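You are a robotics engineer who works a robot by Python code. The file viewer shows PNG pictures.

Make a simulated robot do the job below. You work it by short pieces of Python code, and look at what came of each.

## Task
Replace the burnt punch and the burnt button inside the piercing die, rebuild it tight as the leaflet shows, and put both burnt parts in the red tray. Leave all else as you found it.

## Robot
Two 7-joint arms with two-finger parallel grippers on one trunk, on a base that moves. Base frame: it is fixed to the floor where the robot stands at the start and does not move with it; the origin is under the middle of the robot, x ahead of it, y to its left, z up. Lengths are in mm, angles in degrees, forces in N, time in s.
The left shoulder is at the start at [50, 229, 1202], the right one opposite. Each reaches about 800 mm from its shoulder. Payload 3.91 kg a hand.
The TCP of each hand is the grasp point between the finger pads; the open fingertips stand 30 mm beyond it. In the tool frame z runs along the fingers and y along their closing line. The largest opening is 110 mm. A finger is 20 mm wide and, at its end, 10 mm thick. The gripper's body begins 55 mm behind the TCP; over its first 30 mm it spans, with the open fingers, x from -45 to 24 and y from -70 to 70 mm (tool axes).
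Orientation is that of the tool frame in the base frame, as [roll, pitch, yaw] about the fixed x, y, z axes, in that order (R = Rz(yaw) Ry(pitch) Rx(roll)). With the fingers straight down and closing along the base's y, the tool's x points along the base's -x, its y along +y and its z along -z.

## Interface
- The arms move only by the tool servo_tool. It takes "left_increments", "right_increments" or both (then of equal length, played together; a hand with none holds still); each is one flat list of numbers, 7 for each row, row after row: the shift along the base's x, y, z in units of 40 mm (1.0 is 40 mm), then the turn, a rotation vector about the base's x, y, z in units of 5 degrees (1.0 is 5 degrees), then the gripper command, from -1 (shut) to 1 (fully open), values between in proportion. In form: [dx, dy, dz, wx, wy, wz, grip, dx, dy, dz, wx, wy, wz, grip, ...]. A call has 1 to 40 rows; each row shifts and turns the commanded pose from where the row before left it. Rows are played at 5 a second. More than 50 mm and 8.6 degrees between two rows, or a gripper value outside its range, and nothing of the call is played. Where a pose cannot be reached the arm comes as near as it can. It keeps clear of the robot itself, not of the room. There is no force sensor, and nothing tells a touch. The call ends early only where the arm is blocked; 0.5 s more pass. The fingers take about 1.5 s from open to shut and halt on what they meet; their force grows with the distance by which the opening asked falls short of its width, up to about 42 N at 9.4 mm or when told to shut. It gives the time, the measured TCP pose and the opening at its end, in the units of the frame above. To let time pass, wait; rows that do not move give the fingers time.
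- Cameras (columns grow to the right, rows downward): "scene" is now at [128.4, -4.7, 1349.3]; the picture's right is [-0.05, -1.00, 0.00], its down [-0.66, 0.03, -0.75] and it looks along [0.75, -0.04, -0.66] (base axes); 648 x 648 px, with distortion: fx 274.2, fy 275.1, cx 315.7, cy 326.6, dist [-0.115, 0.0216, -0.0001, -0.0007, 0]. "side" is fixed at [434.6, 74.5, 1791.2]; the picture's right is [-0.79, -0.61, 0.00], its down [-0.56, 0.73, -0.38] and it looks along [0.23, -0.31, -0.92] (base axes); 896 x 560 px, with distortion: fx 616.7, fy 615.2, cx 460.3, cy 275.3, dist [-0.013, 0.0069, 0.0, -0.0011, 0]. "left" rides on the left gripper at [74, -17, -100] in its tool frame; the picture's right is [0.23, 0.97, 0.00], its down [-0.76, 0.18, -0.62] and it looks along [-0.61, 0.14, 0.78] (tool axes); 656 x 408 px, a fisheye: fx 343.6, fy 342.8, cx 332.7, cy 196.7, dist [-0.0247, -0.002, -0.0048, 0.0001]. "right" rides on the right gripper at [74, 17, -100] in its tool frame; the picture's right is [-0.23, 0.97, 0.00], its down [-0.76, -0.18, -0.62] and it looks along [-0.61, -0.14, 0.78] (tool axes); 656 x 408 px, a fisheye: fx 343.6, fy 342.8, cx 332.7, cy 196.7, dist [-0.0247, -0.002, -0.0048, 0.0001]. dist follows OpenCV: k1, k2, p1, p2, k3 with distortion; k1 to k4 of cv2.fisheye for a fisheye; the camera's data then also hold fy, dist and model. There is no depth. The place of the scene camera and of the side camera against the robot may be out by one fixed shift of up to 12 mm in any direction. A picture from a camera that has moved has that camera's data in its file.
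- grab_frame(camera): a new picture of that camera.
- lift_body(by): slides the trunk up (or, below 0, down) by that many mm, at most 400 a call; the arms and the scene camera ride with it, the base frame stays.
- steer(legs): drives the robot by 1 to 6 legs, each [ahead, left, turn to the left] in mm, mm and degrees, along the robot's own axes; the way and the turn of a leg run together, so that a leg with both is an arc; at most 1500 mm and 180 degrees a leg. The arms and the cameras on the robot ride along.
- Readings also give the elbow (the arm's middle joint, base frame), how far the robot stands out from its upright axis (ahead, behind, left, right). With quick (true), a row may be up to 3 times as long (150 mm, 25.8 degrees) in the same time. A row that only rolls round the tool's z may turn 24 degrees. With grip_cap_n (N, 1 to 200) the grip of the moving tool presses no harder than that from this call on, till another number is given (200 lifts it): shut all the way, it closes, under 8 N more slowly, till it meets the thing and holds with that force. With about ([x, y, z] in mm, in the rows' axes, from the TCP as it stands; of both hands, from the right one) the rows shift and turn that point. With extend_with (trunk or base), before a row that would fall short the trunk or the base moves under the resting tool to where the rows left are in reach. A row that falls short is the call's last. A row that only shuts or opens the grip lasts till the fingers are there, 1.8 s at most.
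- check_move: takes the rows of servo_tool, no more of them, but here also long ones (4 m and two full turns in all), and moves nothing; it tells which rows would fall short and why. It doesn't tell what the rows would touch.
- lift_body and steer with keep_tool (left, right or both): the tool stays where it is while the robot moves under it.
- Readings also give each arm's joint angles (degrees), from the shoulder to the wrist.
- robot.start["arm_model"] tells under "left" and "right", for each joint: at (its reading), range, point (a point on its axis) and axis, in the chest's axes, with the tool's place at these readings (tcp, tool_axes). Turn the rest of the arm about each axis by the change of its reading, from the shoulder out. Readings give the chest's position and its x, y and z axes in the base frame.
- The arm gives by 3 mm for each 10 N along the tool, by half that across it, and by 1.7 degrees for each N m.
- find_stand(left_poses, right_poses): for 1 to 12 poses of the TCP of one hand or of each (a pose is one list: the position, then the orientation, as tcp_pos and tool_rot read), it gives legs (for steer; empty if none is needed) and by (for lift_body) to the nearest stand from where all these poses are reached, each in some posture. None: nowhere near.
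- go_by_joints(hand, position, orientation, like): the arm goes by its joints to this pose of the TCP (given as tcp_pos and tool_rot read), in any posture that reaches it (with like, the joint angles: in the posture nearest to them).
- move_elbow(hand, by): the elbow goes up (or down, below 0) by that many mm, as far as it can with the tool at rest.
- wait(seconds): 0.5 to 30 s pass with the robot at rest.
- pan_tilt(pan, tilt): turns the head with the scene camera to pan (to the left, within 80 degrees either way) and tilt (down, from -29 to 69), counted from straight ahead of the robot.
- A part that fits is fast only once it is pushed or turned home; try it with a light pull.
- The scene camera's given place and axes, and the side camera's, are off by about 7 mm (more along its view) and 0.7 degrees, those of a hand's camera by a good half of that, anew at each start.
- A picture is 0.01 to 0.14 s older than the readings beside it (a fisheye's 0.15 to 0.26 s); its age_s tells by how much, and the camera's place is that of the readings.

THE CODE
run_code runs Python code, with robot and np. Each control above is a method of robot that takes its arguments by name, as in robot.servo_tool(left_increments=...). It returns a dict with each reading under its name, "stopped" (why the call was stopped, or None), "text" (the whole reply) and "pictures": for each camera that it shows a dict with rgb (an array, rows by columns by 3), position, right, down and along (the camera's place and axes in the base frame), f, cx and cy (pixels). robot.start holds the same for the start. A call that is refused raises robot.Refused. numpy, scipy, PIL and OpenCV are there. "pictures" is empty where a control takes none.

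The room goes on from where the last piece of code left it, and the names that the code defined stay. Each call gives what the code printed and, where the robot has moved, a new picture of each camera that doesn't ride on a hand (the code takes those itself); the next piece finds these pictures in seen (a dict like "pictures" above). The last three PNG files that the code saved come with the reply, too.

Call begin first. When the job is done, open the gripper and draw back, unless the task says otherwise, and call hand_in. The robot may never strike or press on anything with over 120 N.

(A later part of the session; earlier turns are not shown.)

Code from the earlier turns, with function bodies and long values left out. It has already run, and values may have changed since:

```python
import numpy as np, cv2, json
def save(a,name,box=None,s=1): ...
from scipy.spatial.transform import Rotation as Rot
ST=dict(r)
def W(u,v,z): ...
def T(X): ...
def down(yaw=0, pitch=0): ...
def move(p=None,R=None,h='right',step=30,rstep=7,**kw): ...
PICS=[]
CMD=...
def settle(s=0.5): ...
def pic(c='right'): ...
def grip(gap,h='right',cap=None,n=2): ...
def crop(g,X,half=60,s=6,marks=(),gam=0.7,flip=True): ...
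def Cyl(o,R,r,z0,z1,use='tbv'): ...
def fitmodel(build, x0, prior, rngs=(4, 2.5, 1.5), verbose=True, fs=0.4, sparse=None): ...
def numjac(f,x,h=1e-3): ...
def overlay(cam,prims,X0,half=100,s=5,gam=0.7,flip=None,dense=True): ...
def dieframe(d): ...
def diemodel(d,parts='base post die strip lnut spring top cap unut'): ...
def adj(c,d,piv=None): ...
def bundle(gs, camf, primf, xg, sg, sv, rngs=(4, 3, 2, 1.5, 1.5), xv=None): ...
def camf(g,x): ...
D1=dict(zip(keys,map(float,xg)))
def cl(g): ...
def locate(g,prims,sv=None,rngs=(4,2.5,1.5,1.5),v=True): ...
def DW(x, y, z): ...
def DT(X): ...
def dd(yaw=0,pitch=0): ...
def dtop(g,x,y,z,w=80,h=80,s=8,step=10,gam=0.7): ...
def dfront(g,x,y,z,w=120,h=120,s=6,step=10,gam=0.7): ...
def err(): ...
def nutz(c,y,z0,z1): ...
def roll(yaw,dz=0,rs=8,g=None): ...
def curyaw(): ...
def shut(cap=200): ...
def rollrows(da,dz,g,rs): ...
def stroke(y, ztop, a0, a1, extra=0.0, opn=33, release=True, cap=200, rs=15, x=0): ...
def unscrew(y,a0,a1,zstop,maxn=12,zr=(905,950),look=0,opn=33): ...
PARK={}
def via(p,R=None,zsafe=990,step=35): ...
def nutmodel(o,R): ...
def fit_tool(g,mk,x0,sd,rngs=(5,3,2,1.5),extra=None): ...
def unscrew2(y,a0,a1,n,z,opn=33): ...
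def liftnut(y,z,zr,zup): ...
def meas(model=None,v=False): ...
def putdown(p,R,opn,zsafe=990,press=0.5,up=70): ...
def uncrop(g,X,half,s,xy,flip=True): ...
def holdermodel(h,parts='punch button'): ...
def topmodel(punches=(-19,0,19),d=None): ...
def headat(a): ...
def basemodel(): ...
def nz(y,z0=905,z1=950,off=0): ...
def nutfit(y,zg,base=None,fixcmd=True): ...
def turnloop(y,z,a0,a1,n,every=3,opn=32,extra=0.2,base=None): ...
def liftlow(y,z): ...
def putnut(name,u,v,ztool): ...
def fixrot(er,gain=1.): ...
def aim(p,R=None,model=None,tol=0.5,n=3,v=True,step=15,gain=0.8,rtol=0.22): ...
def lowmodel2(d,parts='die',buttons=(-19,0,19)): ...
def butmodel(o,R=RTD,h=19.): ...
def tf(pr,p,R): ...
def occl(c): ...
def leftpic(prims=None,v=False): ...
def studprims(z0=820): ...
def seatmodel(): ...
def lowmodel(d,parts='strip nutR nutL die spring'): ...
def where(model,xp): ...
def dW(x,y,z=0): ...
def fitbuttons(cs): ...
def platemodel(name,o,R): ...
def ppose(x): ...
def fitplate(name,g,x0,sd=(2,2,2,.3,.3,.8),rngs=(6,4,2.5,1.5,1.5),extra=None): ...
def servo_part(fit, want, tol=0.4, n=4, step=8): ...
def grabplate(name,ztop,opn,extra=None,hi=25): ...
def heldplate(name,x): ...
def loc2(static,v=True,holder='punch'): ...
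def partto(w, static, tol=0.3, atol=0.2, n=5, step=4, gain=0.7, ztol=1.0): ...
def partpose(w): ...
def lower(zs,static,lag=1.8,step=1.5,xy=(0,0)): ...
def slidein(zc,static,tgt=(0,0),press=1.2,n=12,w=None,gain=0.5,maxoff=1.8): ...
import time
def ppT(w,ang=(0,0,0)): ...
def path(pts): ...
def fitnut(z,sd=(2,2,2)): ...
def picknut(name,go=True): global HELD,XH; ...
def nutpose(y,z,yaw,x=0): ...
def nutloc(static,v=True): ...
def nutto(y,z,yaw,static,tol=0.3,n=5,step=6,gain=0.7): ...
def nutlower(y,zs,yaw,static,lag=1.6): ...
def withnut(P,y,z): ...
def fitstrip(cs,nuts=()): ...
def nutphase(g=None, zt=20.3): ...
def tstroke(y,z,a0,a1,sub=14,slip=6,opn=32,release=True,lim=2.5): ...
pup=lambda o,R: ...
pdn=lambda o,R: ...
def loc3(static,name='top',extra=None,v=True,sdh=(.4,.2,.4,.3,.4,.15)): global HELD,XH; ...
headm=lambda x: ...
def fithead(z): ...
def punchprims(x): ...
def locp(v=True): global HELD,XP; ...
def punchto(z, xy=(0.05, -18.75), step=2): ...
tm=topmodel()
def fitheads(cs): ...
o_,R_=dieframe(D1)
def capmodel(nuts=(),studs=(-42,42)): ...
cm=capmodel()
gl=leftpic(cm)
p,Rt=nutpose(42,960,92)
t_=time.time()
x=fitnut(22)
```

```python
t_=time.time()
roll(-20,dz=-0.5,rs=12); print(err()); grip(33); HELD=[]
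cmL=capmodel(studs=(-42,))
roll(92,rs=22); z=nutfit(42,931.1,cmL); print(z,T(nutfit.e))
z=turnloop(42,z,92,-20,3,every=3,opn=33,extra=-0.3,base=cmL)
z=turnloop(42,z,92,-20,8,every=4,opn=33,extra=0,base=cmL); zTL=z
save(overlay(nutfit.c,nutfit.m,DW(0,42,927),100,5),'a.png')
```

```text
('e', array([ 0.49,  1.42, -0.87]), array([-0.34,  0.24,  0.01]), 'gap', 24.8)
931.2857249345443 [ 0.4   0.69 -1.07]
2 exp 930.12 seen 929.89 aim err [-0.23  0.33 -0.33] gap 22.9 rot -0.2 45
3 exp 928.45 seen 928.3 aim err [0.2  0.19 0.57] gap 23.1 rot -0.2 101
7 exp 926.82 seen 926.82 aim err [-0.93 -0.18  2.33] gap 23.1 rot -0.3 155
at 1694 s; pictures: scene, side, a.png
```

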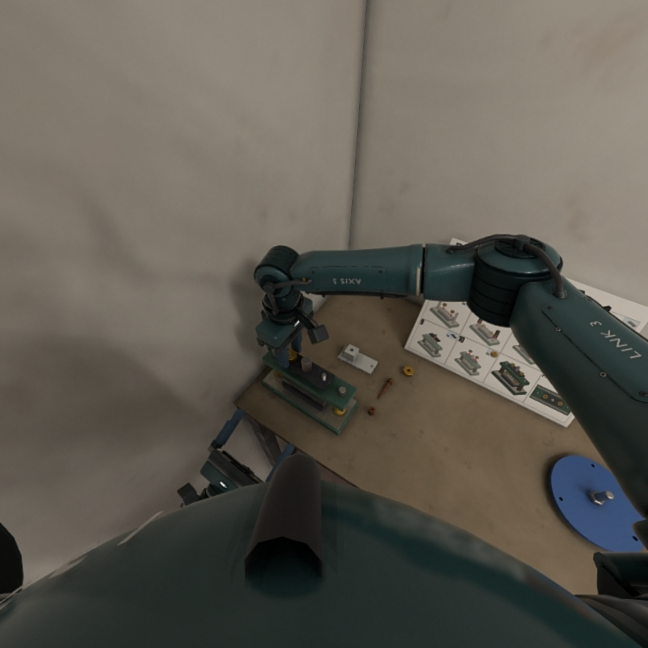

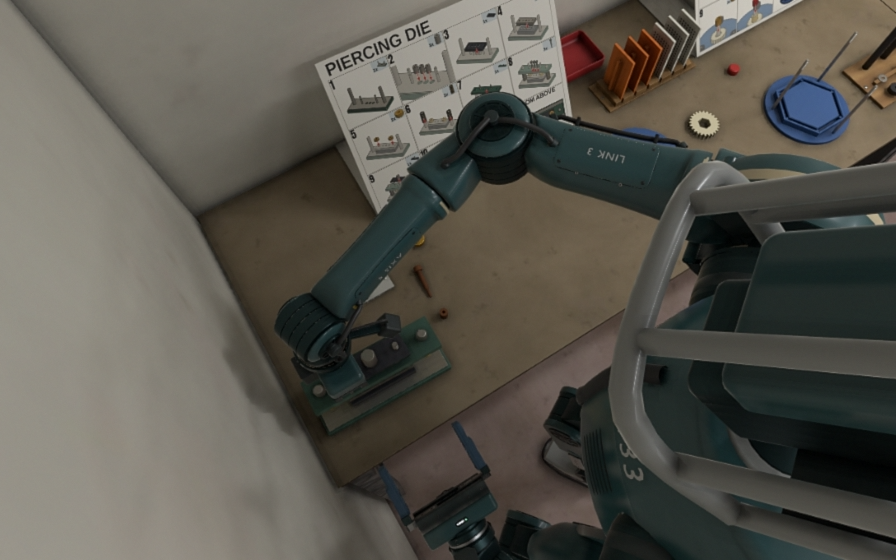

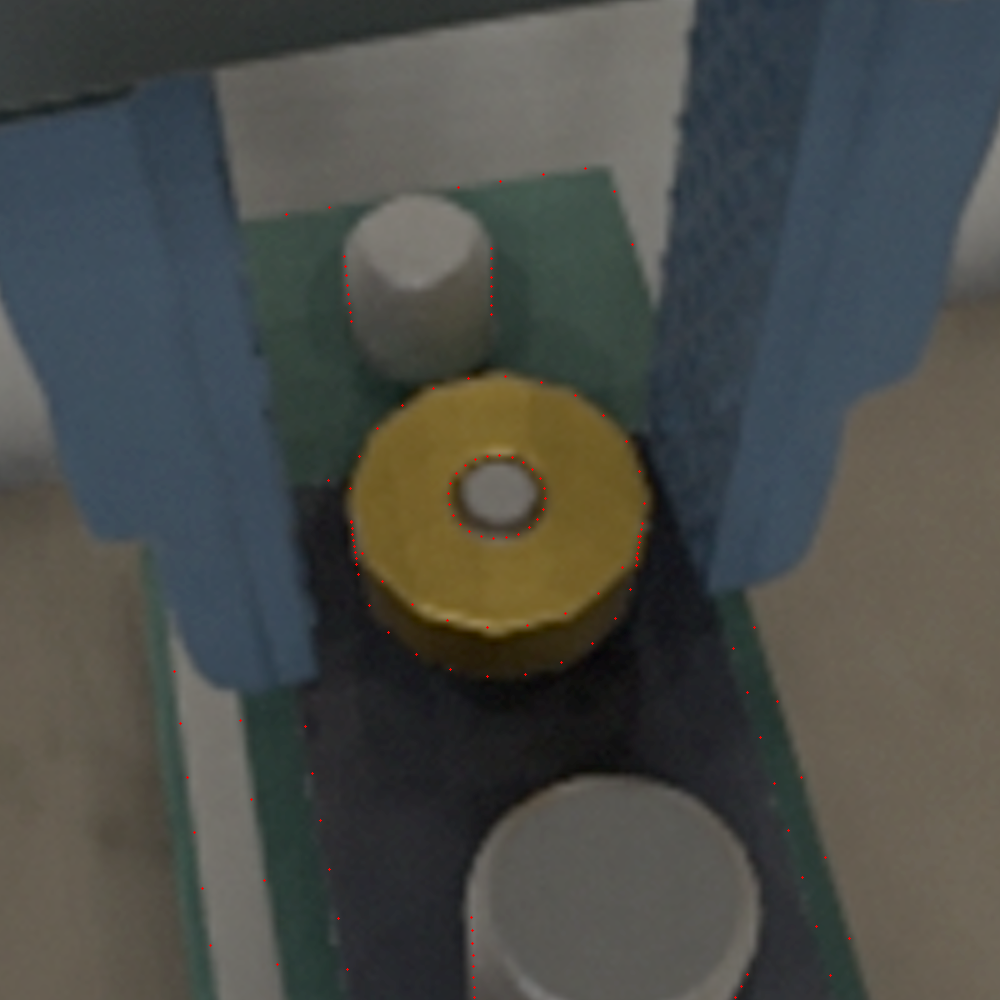

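```python
t_=time.time()
move(DW(0,42,1000),None,step=12)
grip(40); p=PARK['nutTR']; via(p+[0,0,55],down(0),zsafe=1000)
picknut('nutTR',go=False)
cmR=capmodel(nuts=[(42,zTL)],studs=(-42,))
p,Rt=nutpose(-42,975,98); via(p,Rt,zsafe=1000,step=25)
p,Rt=nutpose(-42,960,98); move(p,Rt,step=8)
w=nutto(-42,946,98,cmR,tol=0.45,gain=0.6,n=4)
if np.abs(w[:2]-[0,-42]).max()>0.45: CMD['right'][0]=CMD['right'][0]+0.5*loc2.e
ok,w=nutlower(-42,[943.5,940,936.5,933,931],98,cmR,lag=2.0)
x=fitnut(22); print(x, loc2.c['tp'][2]-x[2])
save(overlay(loc2.l,loc2.pl,DW(0,-42,925),70,6),'b.png'); print(time.time()-t_)
```

```text
part in tool [ 0.47  1.   41.43  0.    0.    0.  ] [0.6]
  part in tool [ 0.04  0.1  38.77  0.    0.    0.  ] [0.28]
  part in tool [ 1.34 -0.68 19.94  0.    0.    0.  ] [0.26]
  part in tool [ 0.17  0.05 20.9   0.    0.    0.  ] [0.25]
gap 23.3
in hand [-0.78 -0.23 22.18  0.    0.    0.  ] [0.1]
nut [  2.13 -40.05 947.89] err [2.2  1.96 1.89] [-0.17  0.04  0.27] n [238, 548] [0.18, 0.4]
nut [  0.66 -40.9  947.27] err [0.7  1.15 1.27] [-0.17  0.02 -0.17] n [229, 545] [0.19, 0.42]
nut [  0.63 -42.01 946.14] err [0.64 0.06 0.14] [-0.22  0.01 -0.24] n [230, 545] [0.21, 0.42]
nut [ -0.22 -42.6  945.94] err [-0.23 -0.51 -0.06] [-0.22  0.04 -0.23] n [238, 544] [0.2, 0.41]
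nut [ -0.36 -42.19 943.08] err [-0.38 -0.09 -0.42] [-0.22 -0.03 -0.22] n [230, 536] [0.21, 0.42]
nut [ -0.09 -42.76 940.22] err [-0.13 -0.73  0.22] [-0.09 -0.06 -0.16] n [228, 537] [0.16, 0.42]
nut [ -0.16 -42.82 940.21] err [-0.28 -0.86  3.71] [ 0.13 -0.24 -0.17] n [233, 532] [0.16, 0.42]
held up 940.2079260295309 936.5
[ 0.17  0.04 20.63  0.    0.    0.  ] 941.7521978173152
95.39333891868591
at 1724 s; pictures: scene, side, b.png
```

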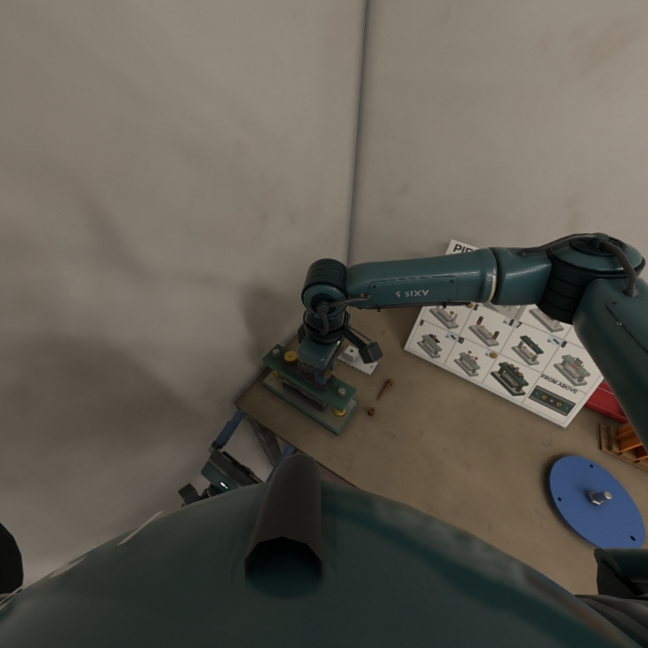

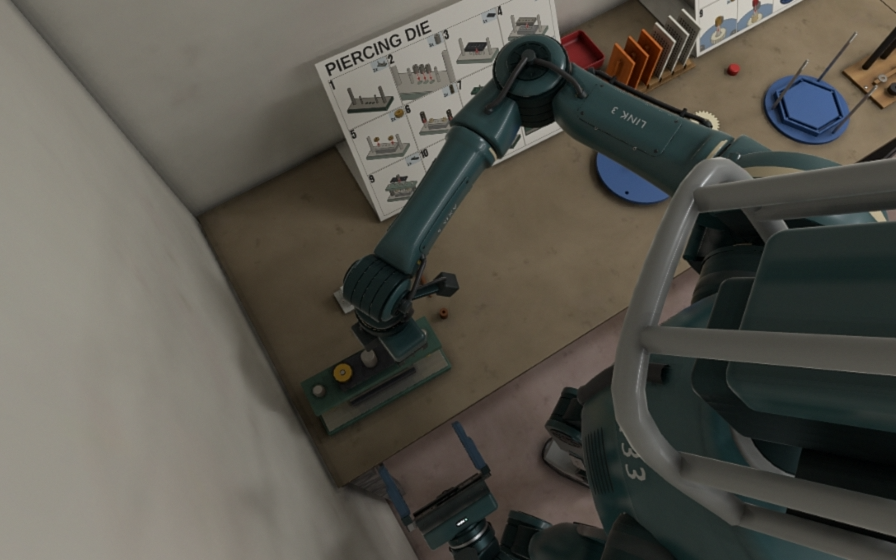

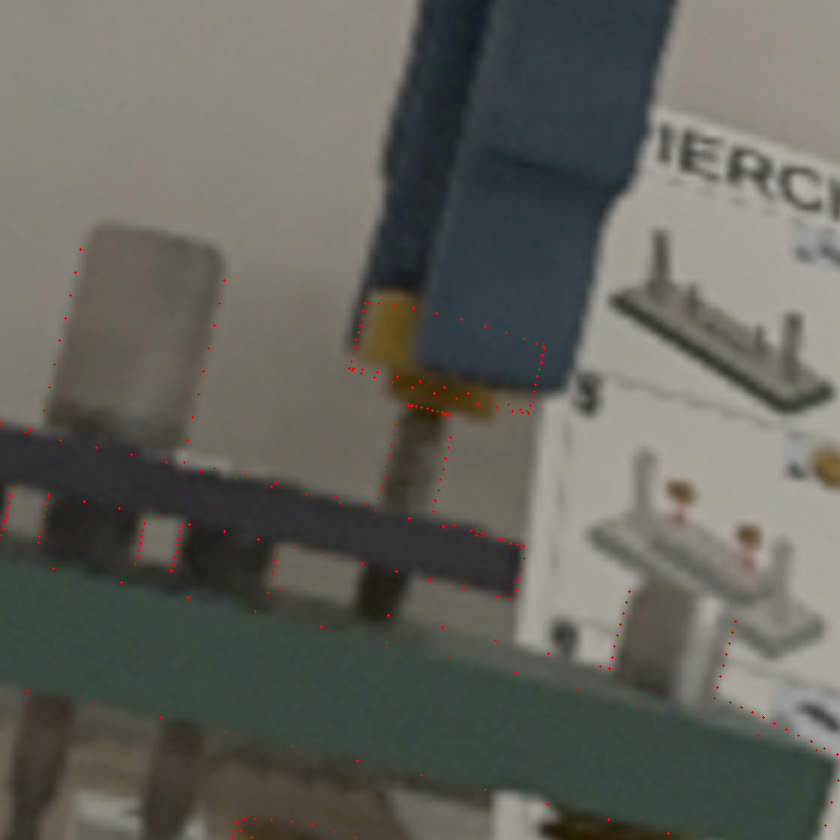

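```python
t_=time.time()
move(CMD['right'][0]+[0,0,7],None,step=2); settle()
XH=fitnut(20.6,sd=(2,2,.3)); print(XH); o,R=ppose(XH); HELD=[Cyl(o,R,12.85,-9.6,0)]
w=nutto(-42,944.5,98,cmR,tol=0.45,gain=0.6,n=4,step=2)
if np.abs(w[:2]-[0,-42]).max()>0.45: CMD['right'][0]=CMD['right'][0]+0.5*loc2.e
ok,w=nutlower(-42,[943,940,936.5,933,931],98,cmR,lag=2.0)
x=fitnut(21); print(x, loc2.c['tp'][2]-x[2])
save(overlay(loc2.l,loc2.pl,DW(0,-42,925),70,6),'b.png'); print(time.time()-t_)
```

```text
[ 0.2   0.04 20.58  0.    0.    0.  ]
nut [ -0.36 -43.83 943.83] err [-0.39 -1.77 -0.67] [-0.13  0.03 -0.19] n [231, 541] [0.19, 0.4]
nut [ -0.16 -42.29 944.67] err [-0.17 -0.24  0.17] [-0.12 -0.01 -0.23] n [226, 536] [0.16, 0.39]
nut [ -0.15 -42.36 943.49] err [-0.16 -0.31  0.49] [-0.14 -0.01 -0.22] n [226, 537] [0.17, 0.41]
nut [ -0.23 -42.45 939.64] err [-0.26 -0.42 -0.36] [-0.08 -0.05 -0.17] n [227, 532] [0.17, 0.43]
nut [ -0.16 -42.39 936.9 ] err [-0.18 -0.36  0.4 ] [-0.09 -0.02 -0.18] n [227, 515] [0.14, 0.39]
nut [ -0.1  -42.01 932.67] err [-0.13  0.03 -0.33] [-0.08 -0.1  -0.18] n [222, 510] [0.15, 0.39]
nut [ -0.33 -42.22 931.28] err [-0.45 -0.17  0.28] [-0.1  -0.34 -0.18] n [221, 511] [0.17, 0.4]
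[ 0.27  0.06 20.47  0.    0.    0.  ] 931.3878051153054
59.30840277671814
at 1734 s; pictures: scene, side, b.png
```

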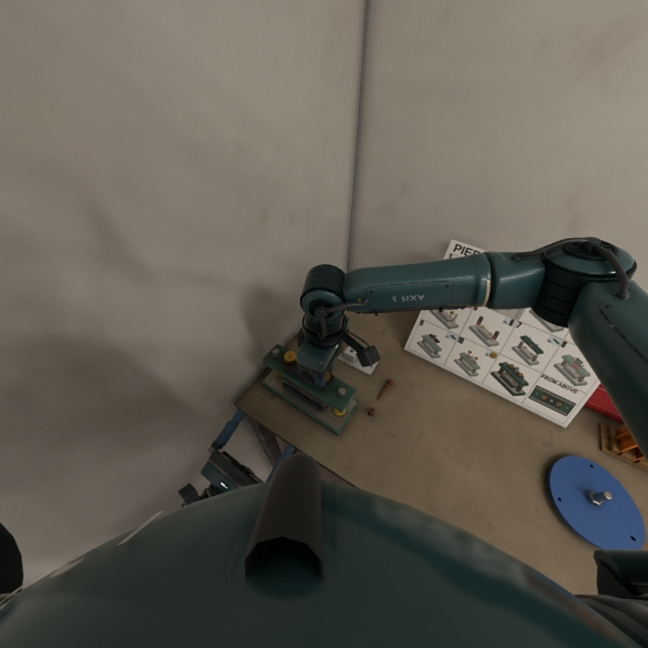

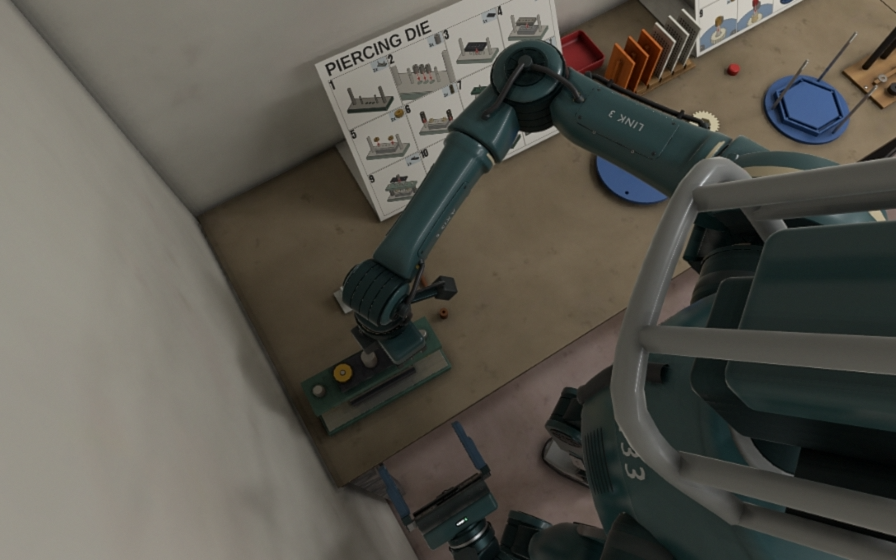

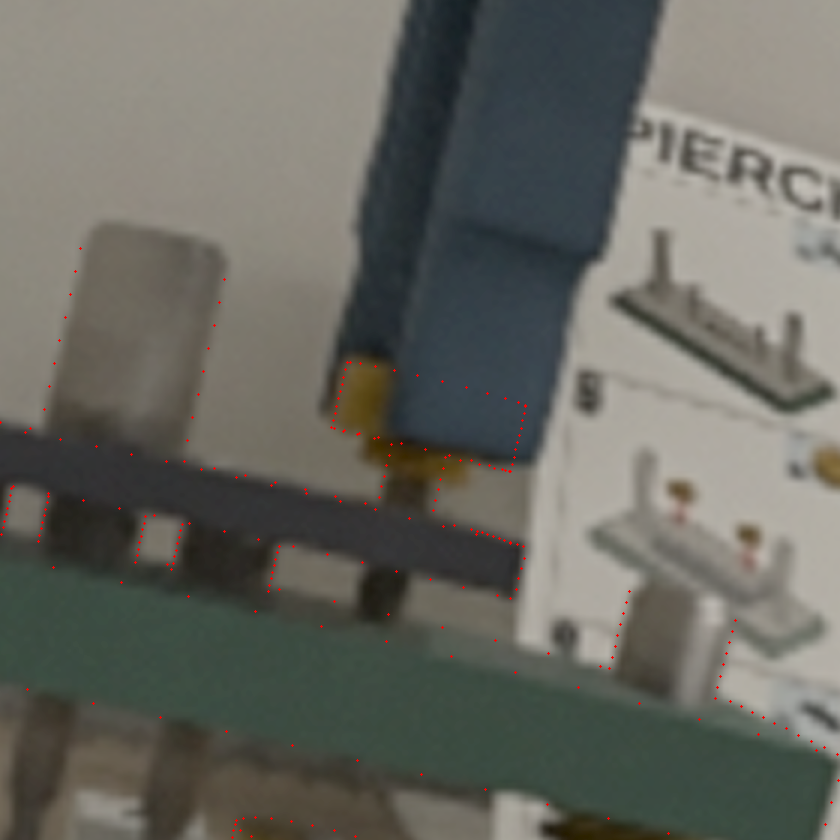

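```python
t_=time.time()
move(CMD['right'][0]-[0,0,0.6],None,step=1)
roll(-14,dz=-0.5,rs=12); print(err()); grip(33); HELD=[]
cmR=capmodel(nuts=[(42,zTL)],studs=())
roll(98,rs=22); z=nutfit(-42,931.1,cmR); print(z,T(nutfit.e))
z=turnloop(-42,z,98,-14,3,every=3,opn=33,extra=-0.3,base=cmR)
z=turnloop(-42,z,98,-14,8,every=4,opn=33,extra=0,base=cmR); zTR=z
save(overlay(nutfit.c,nutfit.m,DW(0,-42,927),100,5),'a.png')
```

```text
('e', array([-0.92,  0.7 ,  1.82]), array([-0.19,  0.05,  0.41]), 'gap', 23.3)
930.5623290811573 [-1.03  0.52 -1.36]
2 exp 929.4 seen 929.33 aim err [-0.71 -0.68 -0.62] gap 24.7 rot 0.0 51
3 exp 927.81 seen 927.74 aim err [-0.15  0.6   0.49] gap 24.7 rot -0.4 99
7 exp 926.22 seen 926.21 aim err [ 0.59 -0.24  2.29] gap 24.7 rot -0.2 136
at 1796 s; pictures: scene, side, a.png
```

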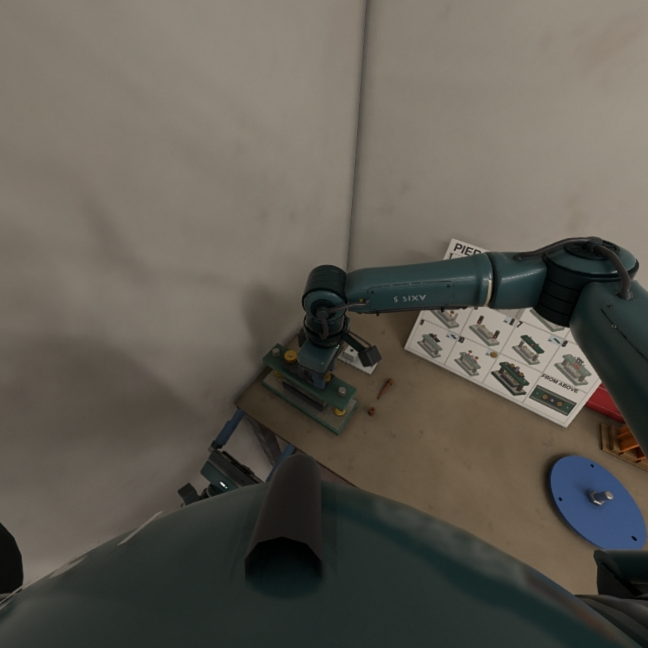

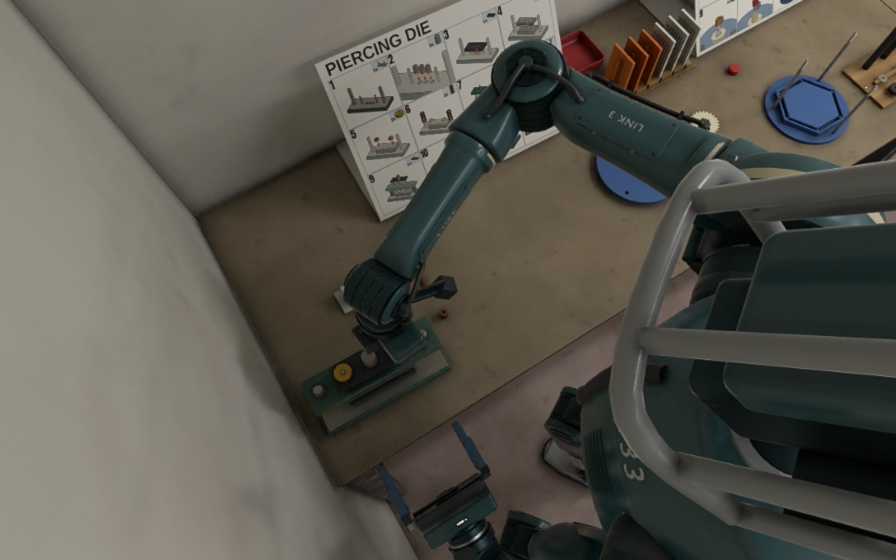

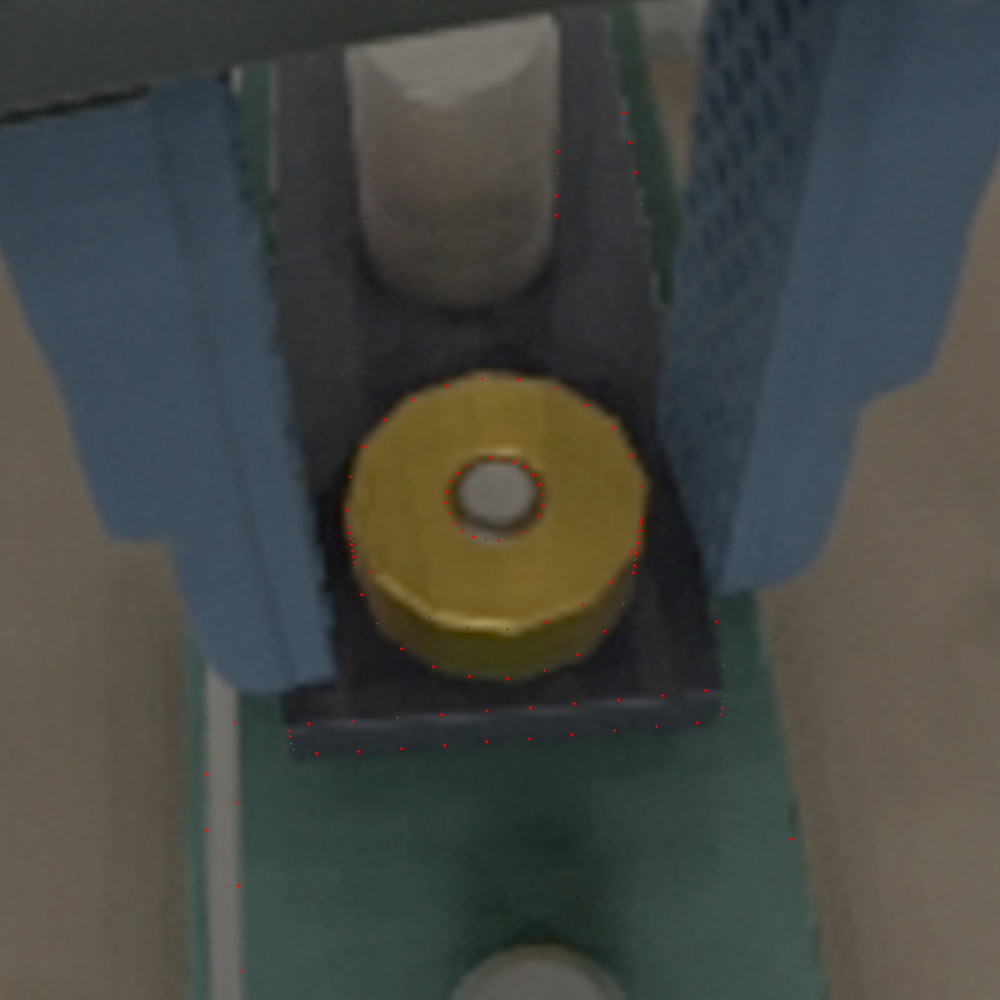

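```python
t_=time.time()
r=tstroke(-42,926.5,98,-14,sub=16,slip=90,lim=0.35,opn=33); print('R',r)
roll(90,rs=22)
def gonut(y,z,base,yaw=90):
    c=CMD['right'][0]; move([c[0],c[1],985],None,step=12); move(DW(0,y,985),dd(yaw),step=20)
    aim(DW(0,y,962),dd(yaw),base,tol=0.6,n=3); move(DW(0,y,z+20.3),None,step=4); zz=nutfit(y,z,base); print('nut',y,zz,T(nutfit.e)); return zz
cmL=capmodel(nuts=[(-42,926.2)],studs=())
gonut(42,926.7,cmL)
r=tstroke(42,926.6,92,-20,sub=16,slip=90,lim=0.35,opn=33); print('L',r,time.time()-t_)
```

```text
start gap 23.0 rot [ 0.21 -0.08  0.21] (6.6, 0.1)
   [(82, 0.1, 23.0, 7.0, -0.4), (66, 0.3, 23.0, 5.7, 0.9), (50, 0.3, 23.0, 5.0, 1.6), (34, 0.1, 23.0, 6.5, 0.1), (18, 0.2, 23.0, 5.6, 1.0), (2, 0.3, 23.0, 6.2, 0.4), (-14, 0.4, 23.0, 7.0, -0.4)] pos [ 0.8 -0.1  1.7]
R True
aim 2 tcp(die) [ -0.4   42.13 962.16] err [-0.4   0.14  0.16] [ 0.08 -0.18  0.25]
nut 42 927.2545320855537 [-0.   -0.35 -0.26]
start gap 24.7 rot [ 0.1  -0.1   0.01] (12.2, 0.13)
   [(76, 0.1, 24.7, 12.6, -0.4), (60, 0.2, 24.7, 11.9, 0.3), (44, 0.2, 24.7, 11.9, 0.3), (28, 0.1, 24.7, 12.1, 0.1), (12, 0.3, 24.7, 11.6, 0.6), (-4, 0.5, 24.7, 13.2, -1.0)] pos [-0.2  0.6  1.3]
L True 105.74398684501648
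at 1826 s; pictures: scene, side
```

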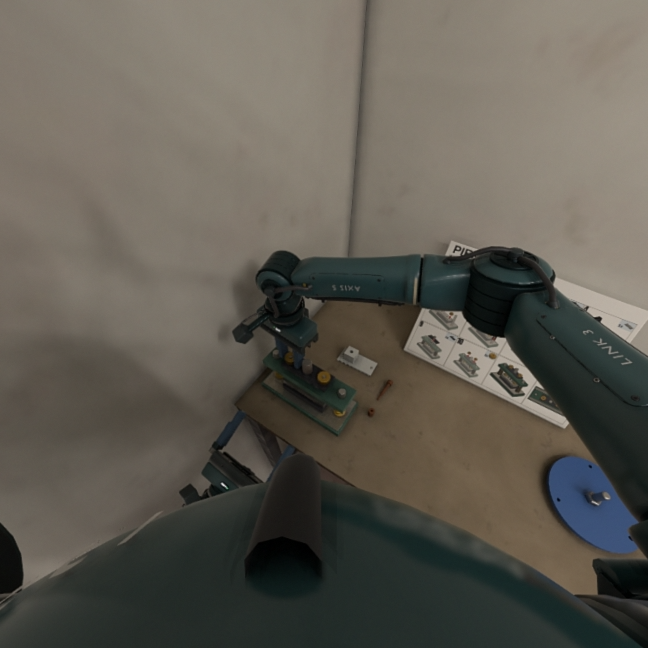

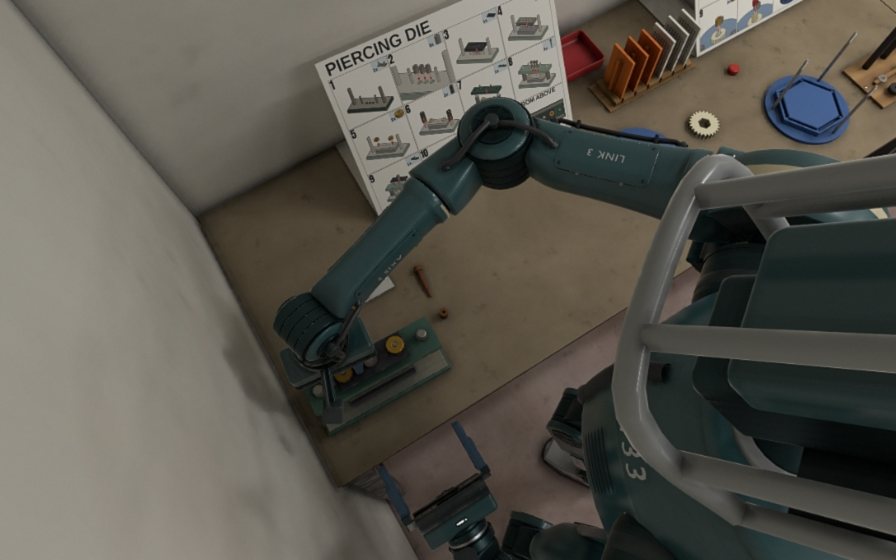

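```python
t_=time.time()
r=tstroke(42,926.5,92,12,sub=10,slip=90,lim=0.75,opn=33); print('L',r)
roll(90,rs=22); print(nutfit(42,926.4,cmL))
cmR=capmodel(nuts=[(42,926.4)],studs=())
gonut(-42,926.2,cmR)
r=tstroke(-42,926.3,98,-12,sub=10,slip=90,lim=1.2,opn=33); print('R',r,time.time()-t_)
roll(90,rs=22); print(nutfit(-42,926,cmR))
```

```text
start gap 24.7 rot [ 0.   -0.1  -0.09] (19.2, 0.1)
   [(82, 0.5, 24.7, 19.9, -0.7), (72, 0.2, 24.7, 19.0, 0.2), (62, 0.2, 24.7, 18.7, 0.5), (52, 0.5, 24.7, 21.8, -2.6), (42, 0.6, 24.7, 20.4, -1.2), (32, 0.3, 24.7, 20.4, -1.2), (22, 0.3, 24.7, 18.0, 1.2), (12, 0.6, 24.7, 20.9, -1.7)] pos [0.7 1.  0.9]
L False
926.8849309205291
aim 2 tcp(die) [ -0.15 -42.61 962.49] err [-0.16 -0.61  0.49] [ 0.19 -0.07  0.26]
nut -42 926.363127345212 [0.59 1.58 0.14]
start gap 24.5 rot [-0.21  0.08 -0.09] (29.0, 0.13)
   [(88, 0.1, 24.5, 28.8, 0.2), (78, 0.2, 24.5, 29.1, -0.1), (68, 0.4, 24.5, 29.7, -0.7), (58, 0.3, 24.5, 29.1, -0.1), (48, 0.3, 24.5, 29.0, 0.0), (38, 0.1, 24.4, 23.7, 5.3), (28, -0.2, 23.2, 10.7, 18.3), (18, 0.5, 23.0, 8.6, 20.4), (8, 0.3, 23.0, 9.5, 19.5), (-2, 0.7, 23.0, 8.6, 20.4), (-12, 0.8, 23.0, 8.5, 20.5)] pos [-0.3 -0.9 -0.6]
R False 115.52968955039978
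926.4741255622721
at 1858 s; pictures: scene, side
```

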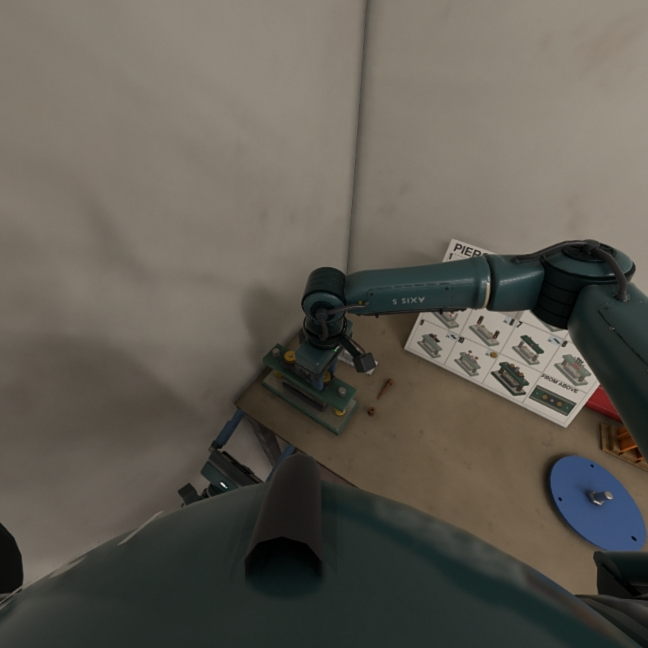

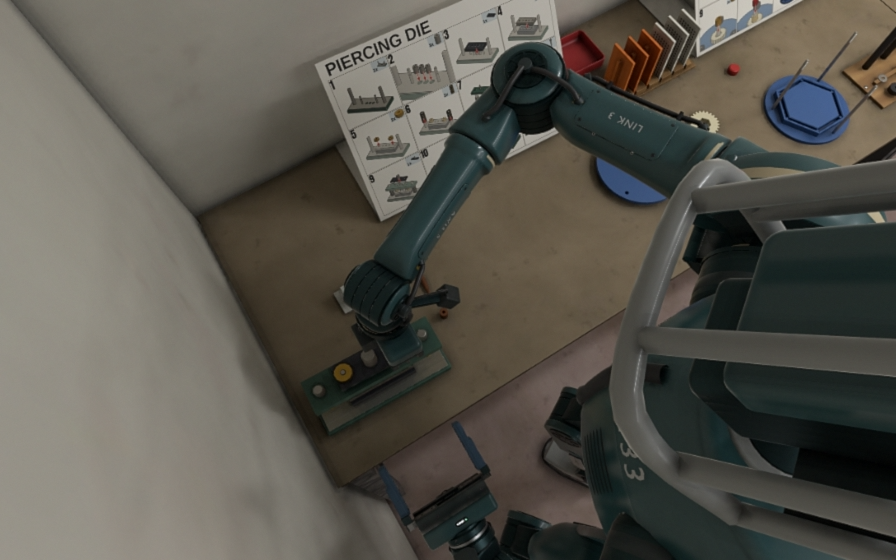

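```python
t_=time.time()
cmL=capmodel(nuts=[(-42,926.2)],studs=())
gonut(42,926.6,cmL)
r=tstroke(42,926.4,92,-18,sub=10,slip=90,lim=1.15,opn=33); print('L',r,time.time()-t_)
roll(90,rs=22); print(nutfit(42,926.4,cmL))
```

```text
aim 1 tcp(die) [  0.33  41.56 962.41] err [ 0.32 -0.45  0.41] [-0.11  0.07 -0.12]
nut 42 927.0642916011673 [ 0.1  -0.31  0.32]
start gap 24.6 rot [-0.2  -0.1   0.11] (9.2, 0.15)
   [(82, -0.3, 23.8, 2.6, 6.6), (72, 0.8, 23.2, 22.7, 16.5), (62, 0.7, 23.2, 21.5, 17.7), (52, 0.5, 23.2, 22.3, 16.9), (42, 0.2, 23.2, 21.8, 17.4), (32, 0.9, 23.2, 21.3, 17.9), (22, 1.4, 23.3, 20.2, 19.0)] pos [-0.4 -0.8 -0.5]
L True 56.66197943687439
926.6946855386686
at 1875 s; pictures: scene, side
```

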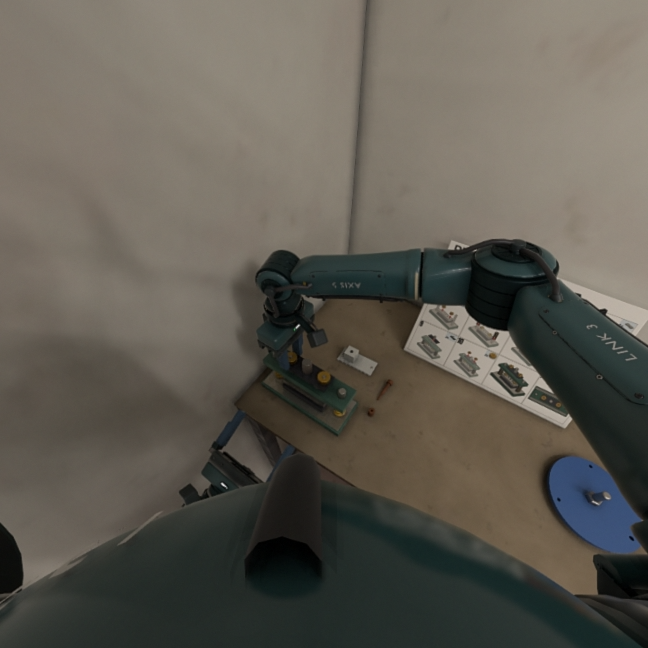

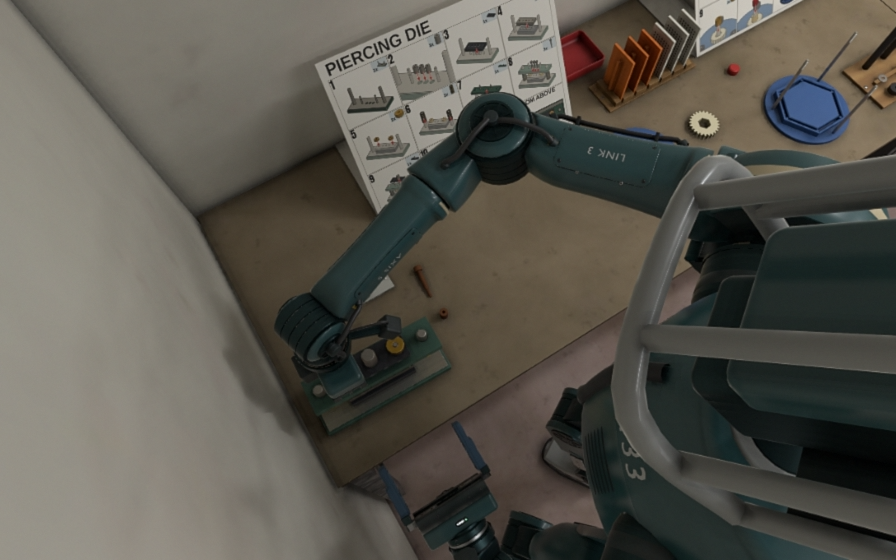

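```python
t_=time.time()
gonut(-42,926.2,cmR)
r=tstroke(-42,926.3,80,26,sub=6,slip=40,lim=1.25,opn=33); print('R',r,time.time()-t_)
roll(90,rs=22); print(nutfit(-42,926,cmR))
gonut(42,926.6,cmL)
r=tstroke(42,926.4,69,39,sub=5,slip=40,lim=1.2,opn=33); print('L',r,time.time()-t_)
roll(90,rs=22); print(nutfit(42,926.4,cmL))
```

```text
aim 2 tcp(die) [  0.4  -42.01 962.15] err [ 0.4  -0.02  0.15] [-0.1   0.12  0.04]
nut -42 926.1189256866097 [-0.35 -0.15 -0.34]
start gap 22.9 rot [ 0.02  0.1  -0.09] (10.0, 0.13)
   [(74, 0.8, 22.9, 8.9, 1.1), (68, 0.9, 22.9, 7.8, 2.2), (62, 0.9, 22.9, 5.7, 4.3), (56, 1.1, 22.9, 6.2, 3.8), (50, 0.9, 23.0, 6.2, 3.8), (44, 1.3, 23.0, 4.2, 5.8)] pos [-1.1 -0.6  0.2]
R True 50.30060386657715
926.3579255153649
aim 2 tcp(die) [  0.52  41.78 961.37] err [ 0.52 -0.23 -0.63] [ 0.05  0.07 -0.06]
nut 42 926.6577379143695 [ 0.19  0.17 -0.27]
start gap 23.3 rot [ 0.09 -0.04 -0.19] (5.2, 0.1)
   [(64, 1.4, 24.0, 2.5, 2.7)] pos [ 0.6 -0.6  0.3]
L True 77.88056445121765
926.9345767652497
at 1903 s; pictures: scene, side
```

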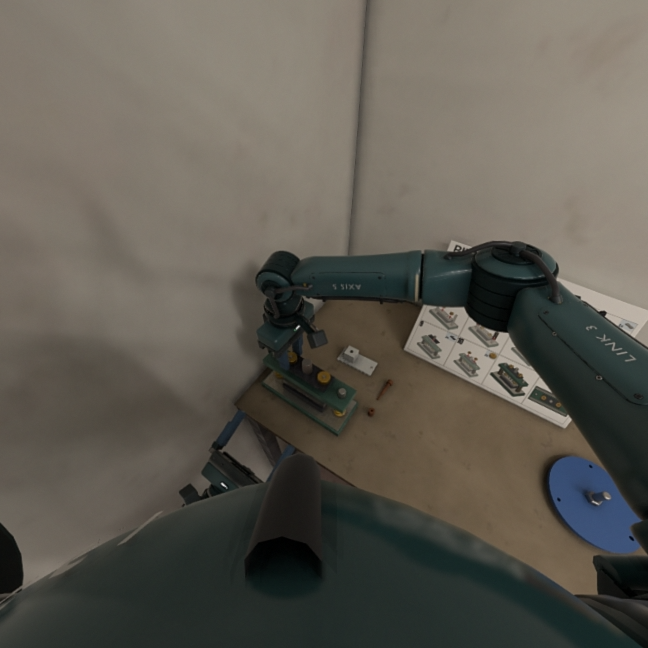

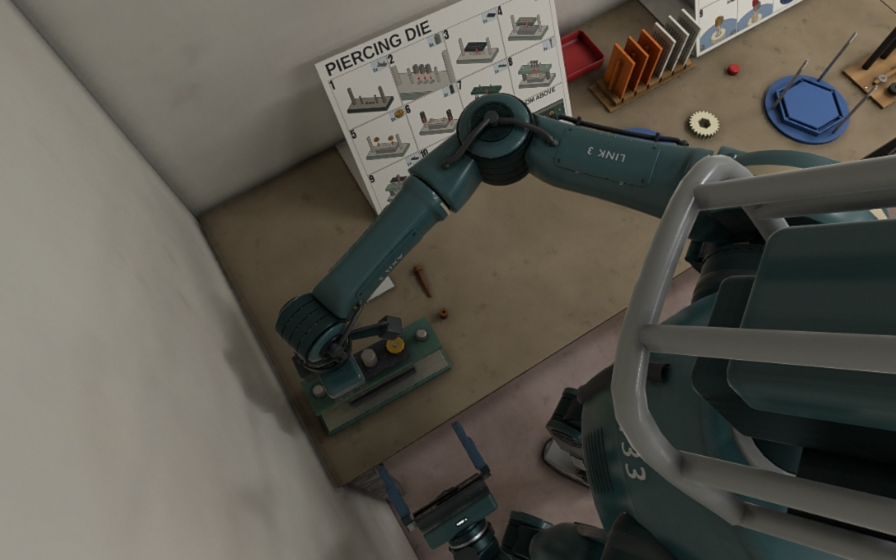

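```python
c=CMD['right'][0]; move([c[0],c[1],1000],None,step=12); move(DW(0,-60,1040),dd(45),step=20); grip(52); settle()
full=capmodel(nuts=[(42,926.3),(-42,926.3)],studs=())
base_only=diemodel(D1,'base post top spring')
c0=locate(PICS[7],full,v=False); c1=leftpic(full)
for nm,c in (('start',c0),('now',c1),('now',leftpic(full))):
    print(nm,[np.round(nutz(c,y,905,940),2) for y in (42,-42)],[np.round(nutz(c,y,845,875),2) for y in (42,-42)])
a=crop(c0,DW(0,0,875),150,3,flip=False); b=crop(c1,DW(0,0,875),150,3,flip=False)
save(np.hstack([a,b]),'a.png')
```

```text
start [array([926.85, 916.05]), array([926.85, 916.25])] [array([861.25, 849.75]), array([861.05, 849.75])]
now [array([926.75, 915.85]), array([926.85, 915.65])] [array([861.15, 849.35]), array([861.05, 849.45])]
now [array([926.85, 915.95]), array([926.75, 915.85])] [array([861.15, 849.55]), array([861.05, 849.45])]
at 1907 s; pictures: scene, side, a.png
```

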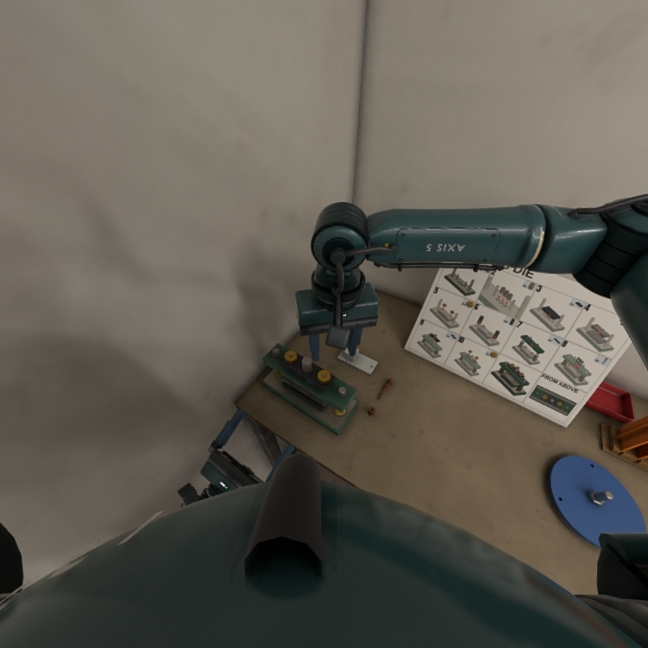

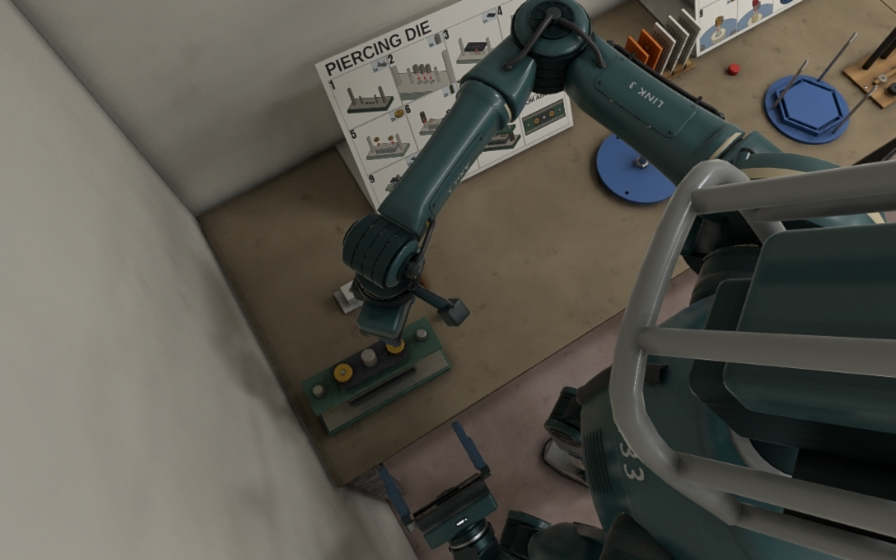

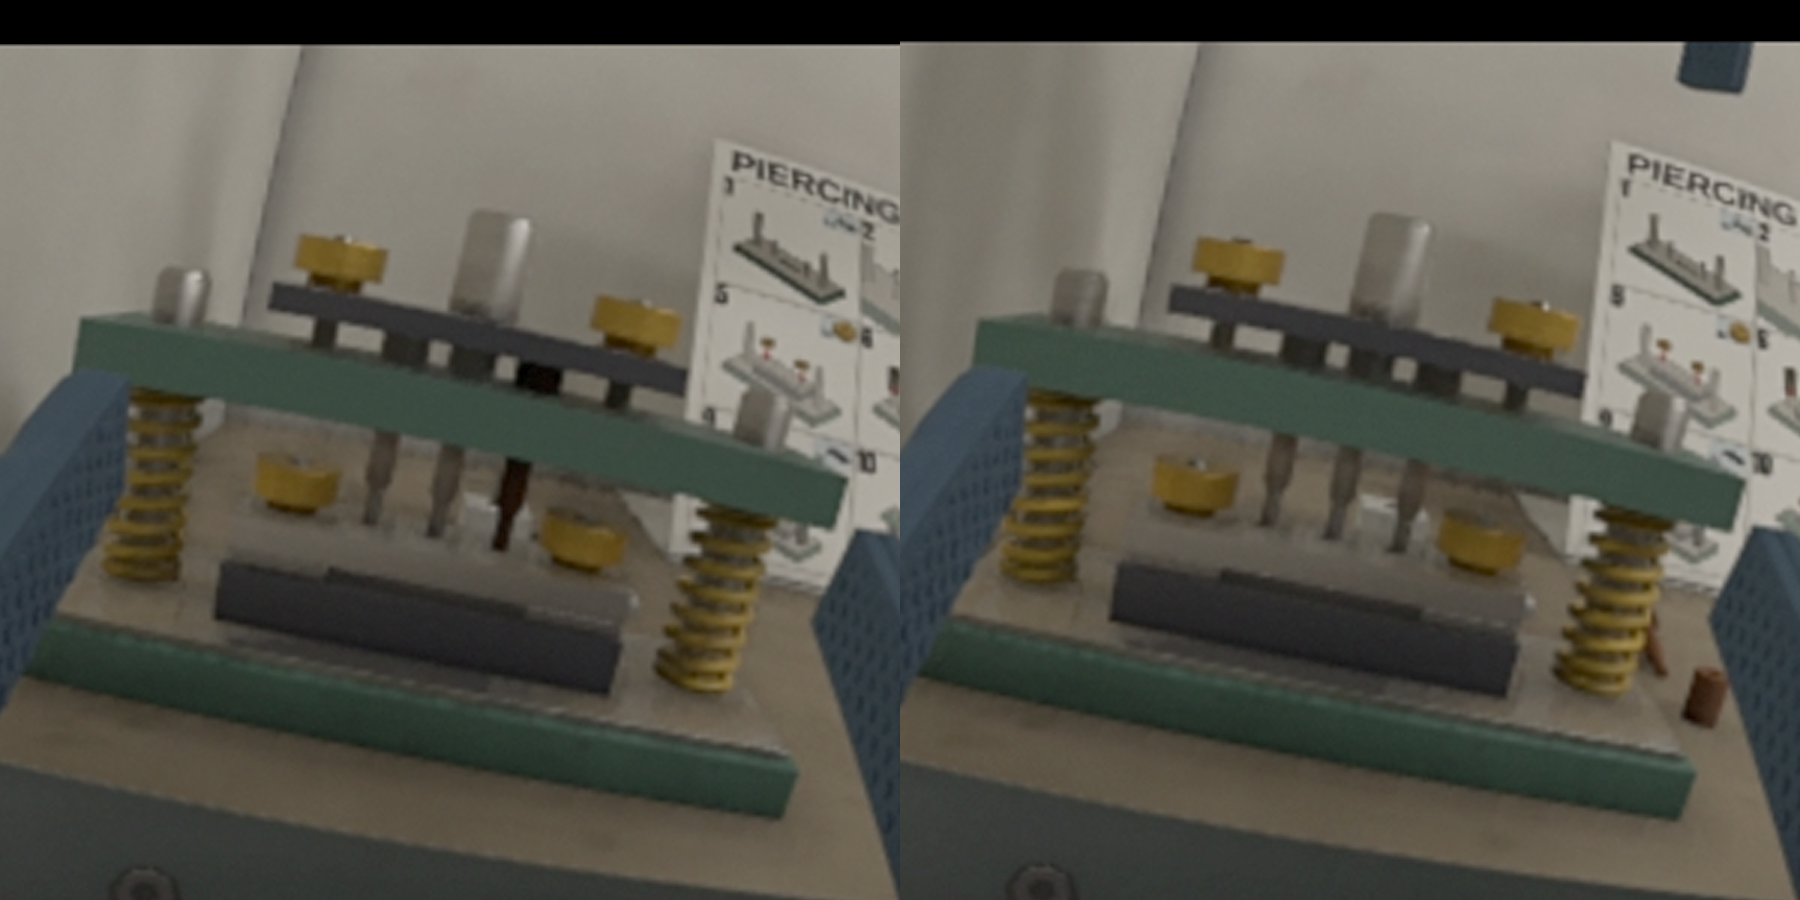

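```python
print({k:v for k,v in ST.items() if k not in('text','pictures')})
gs=pic('side'); save(gs,'a.png',box=(520,0,760,150),s=6)
for yaw in (0,-30,45):
    print(yaw, robot.find_stand(right_poses=[list(W(1016,-463,840))+list(Rot.from_matrix(down(yaw)).as_euler('xyz',degrees=True)),list(W(1016,-463,1000))+list(Rot.from_matrix(down(yaw)).as_euler('xyz',degrees=True))])['text'])
```

```text
{'stopped': None, 't': 1907.4, 'left_tcp_pos': [531.1, 27.3, 881.3], 'left_tool_rot': [0.3, -70.1, 158.3], 'left_finger_gap': 110.0, 'left_joint angles': [-32.9, 2.6, -6.5, 94.7, -32.0, 54.3, -151.6], 'left_elbow': [112.3, 71.8, 975.4], 'right_tcp_pos': [662.6, -86.9, 1041.1], 'right_tool_rot': [179.9, -0.2, -157.9], 'right_finger_gap': 51.8, 'right_joint angles': [93.3, 21.9, -96.6, 104.4, -88.1, 84.0, -107.8], 'right_elbow': [664.2, -386.1, 1261.4], 'trunk travel left (down, up)': [-468.0, 35.0], 'robot x, y, heading': [260.2, -143.4, 12.2], 'stands out': [451.0, 295.0, 295.0, 382.0], 'chest position': [261.0, -140.3, 1245.5], 'chest axes': [[0.9777, 0.2099, 0.0], [-0.2099, 0.9777, 0.0], [0.0, 0.0, 1.0]], 'head pan, tilt': [-0.1, 47.9]}
0 legs: [[-150.0, -300.0, 0.0], [0.0, 0.0, 15.0]]
by: -200.0
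-30 legs: [[-150.0, -300.0, 0.0], [0.0, 0.0, 15.0]]
by: -200.0
45 legs: [[-150.0, -300.0, 0.0], [0.0, 0.0, 15.0]]
by: -200.0
at 1907 s; pictures: scene, side, a.png
```

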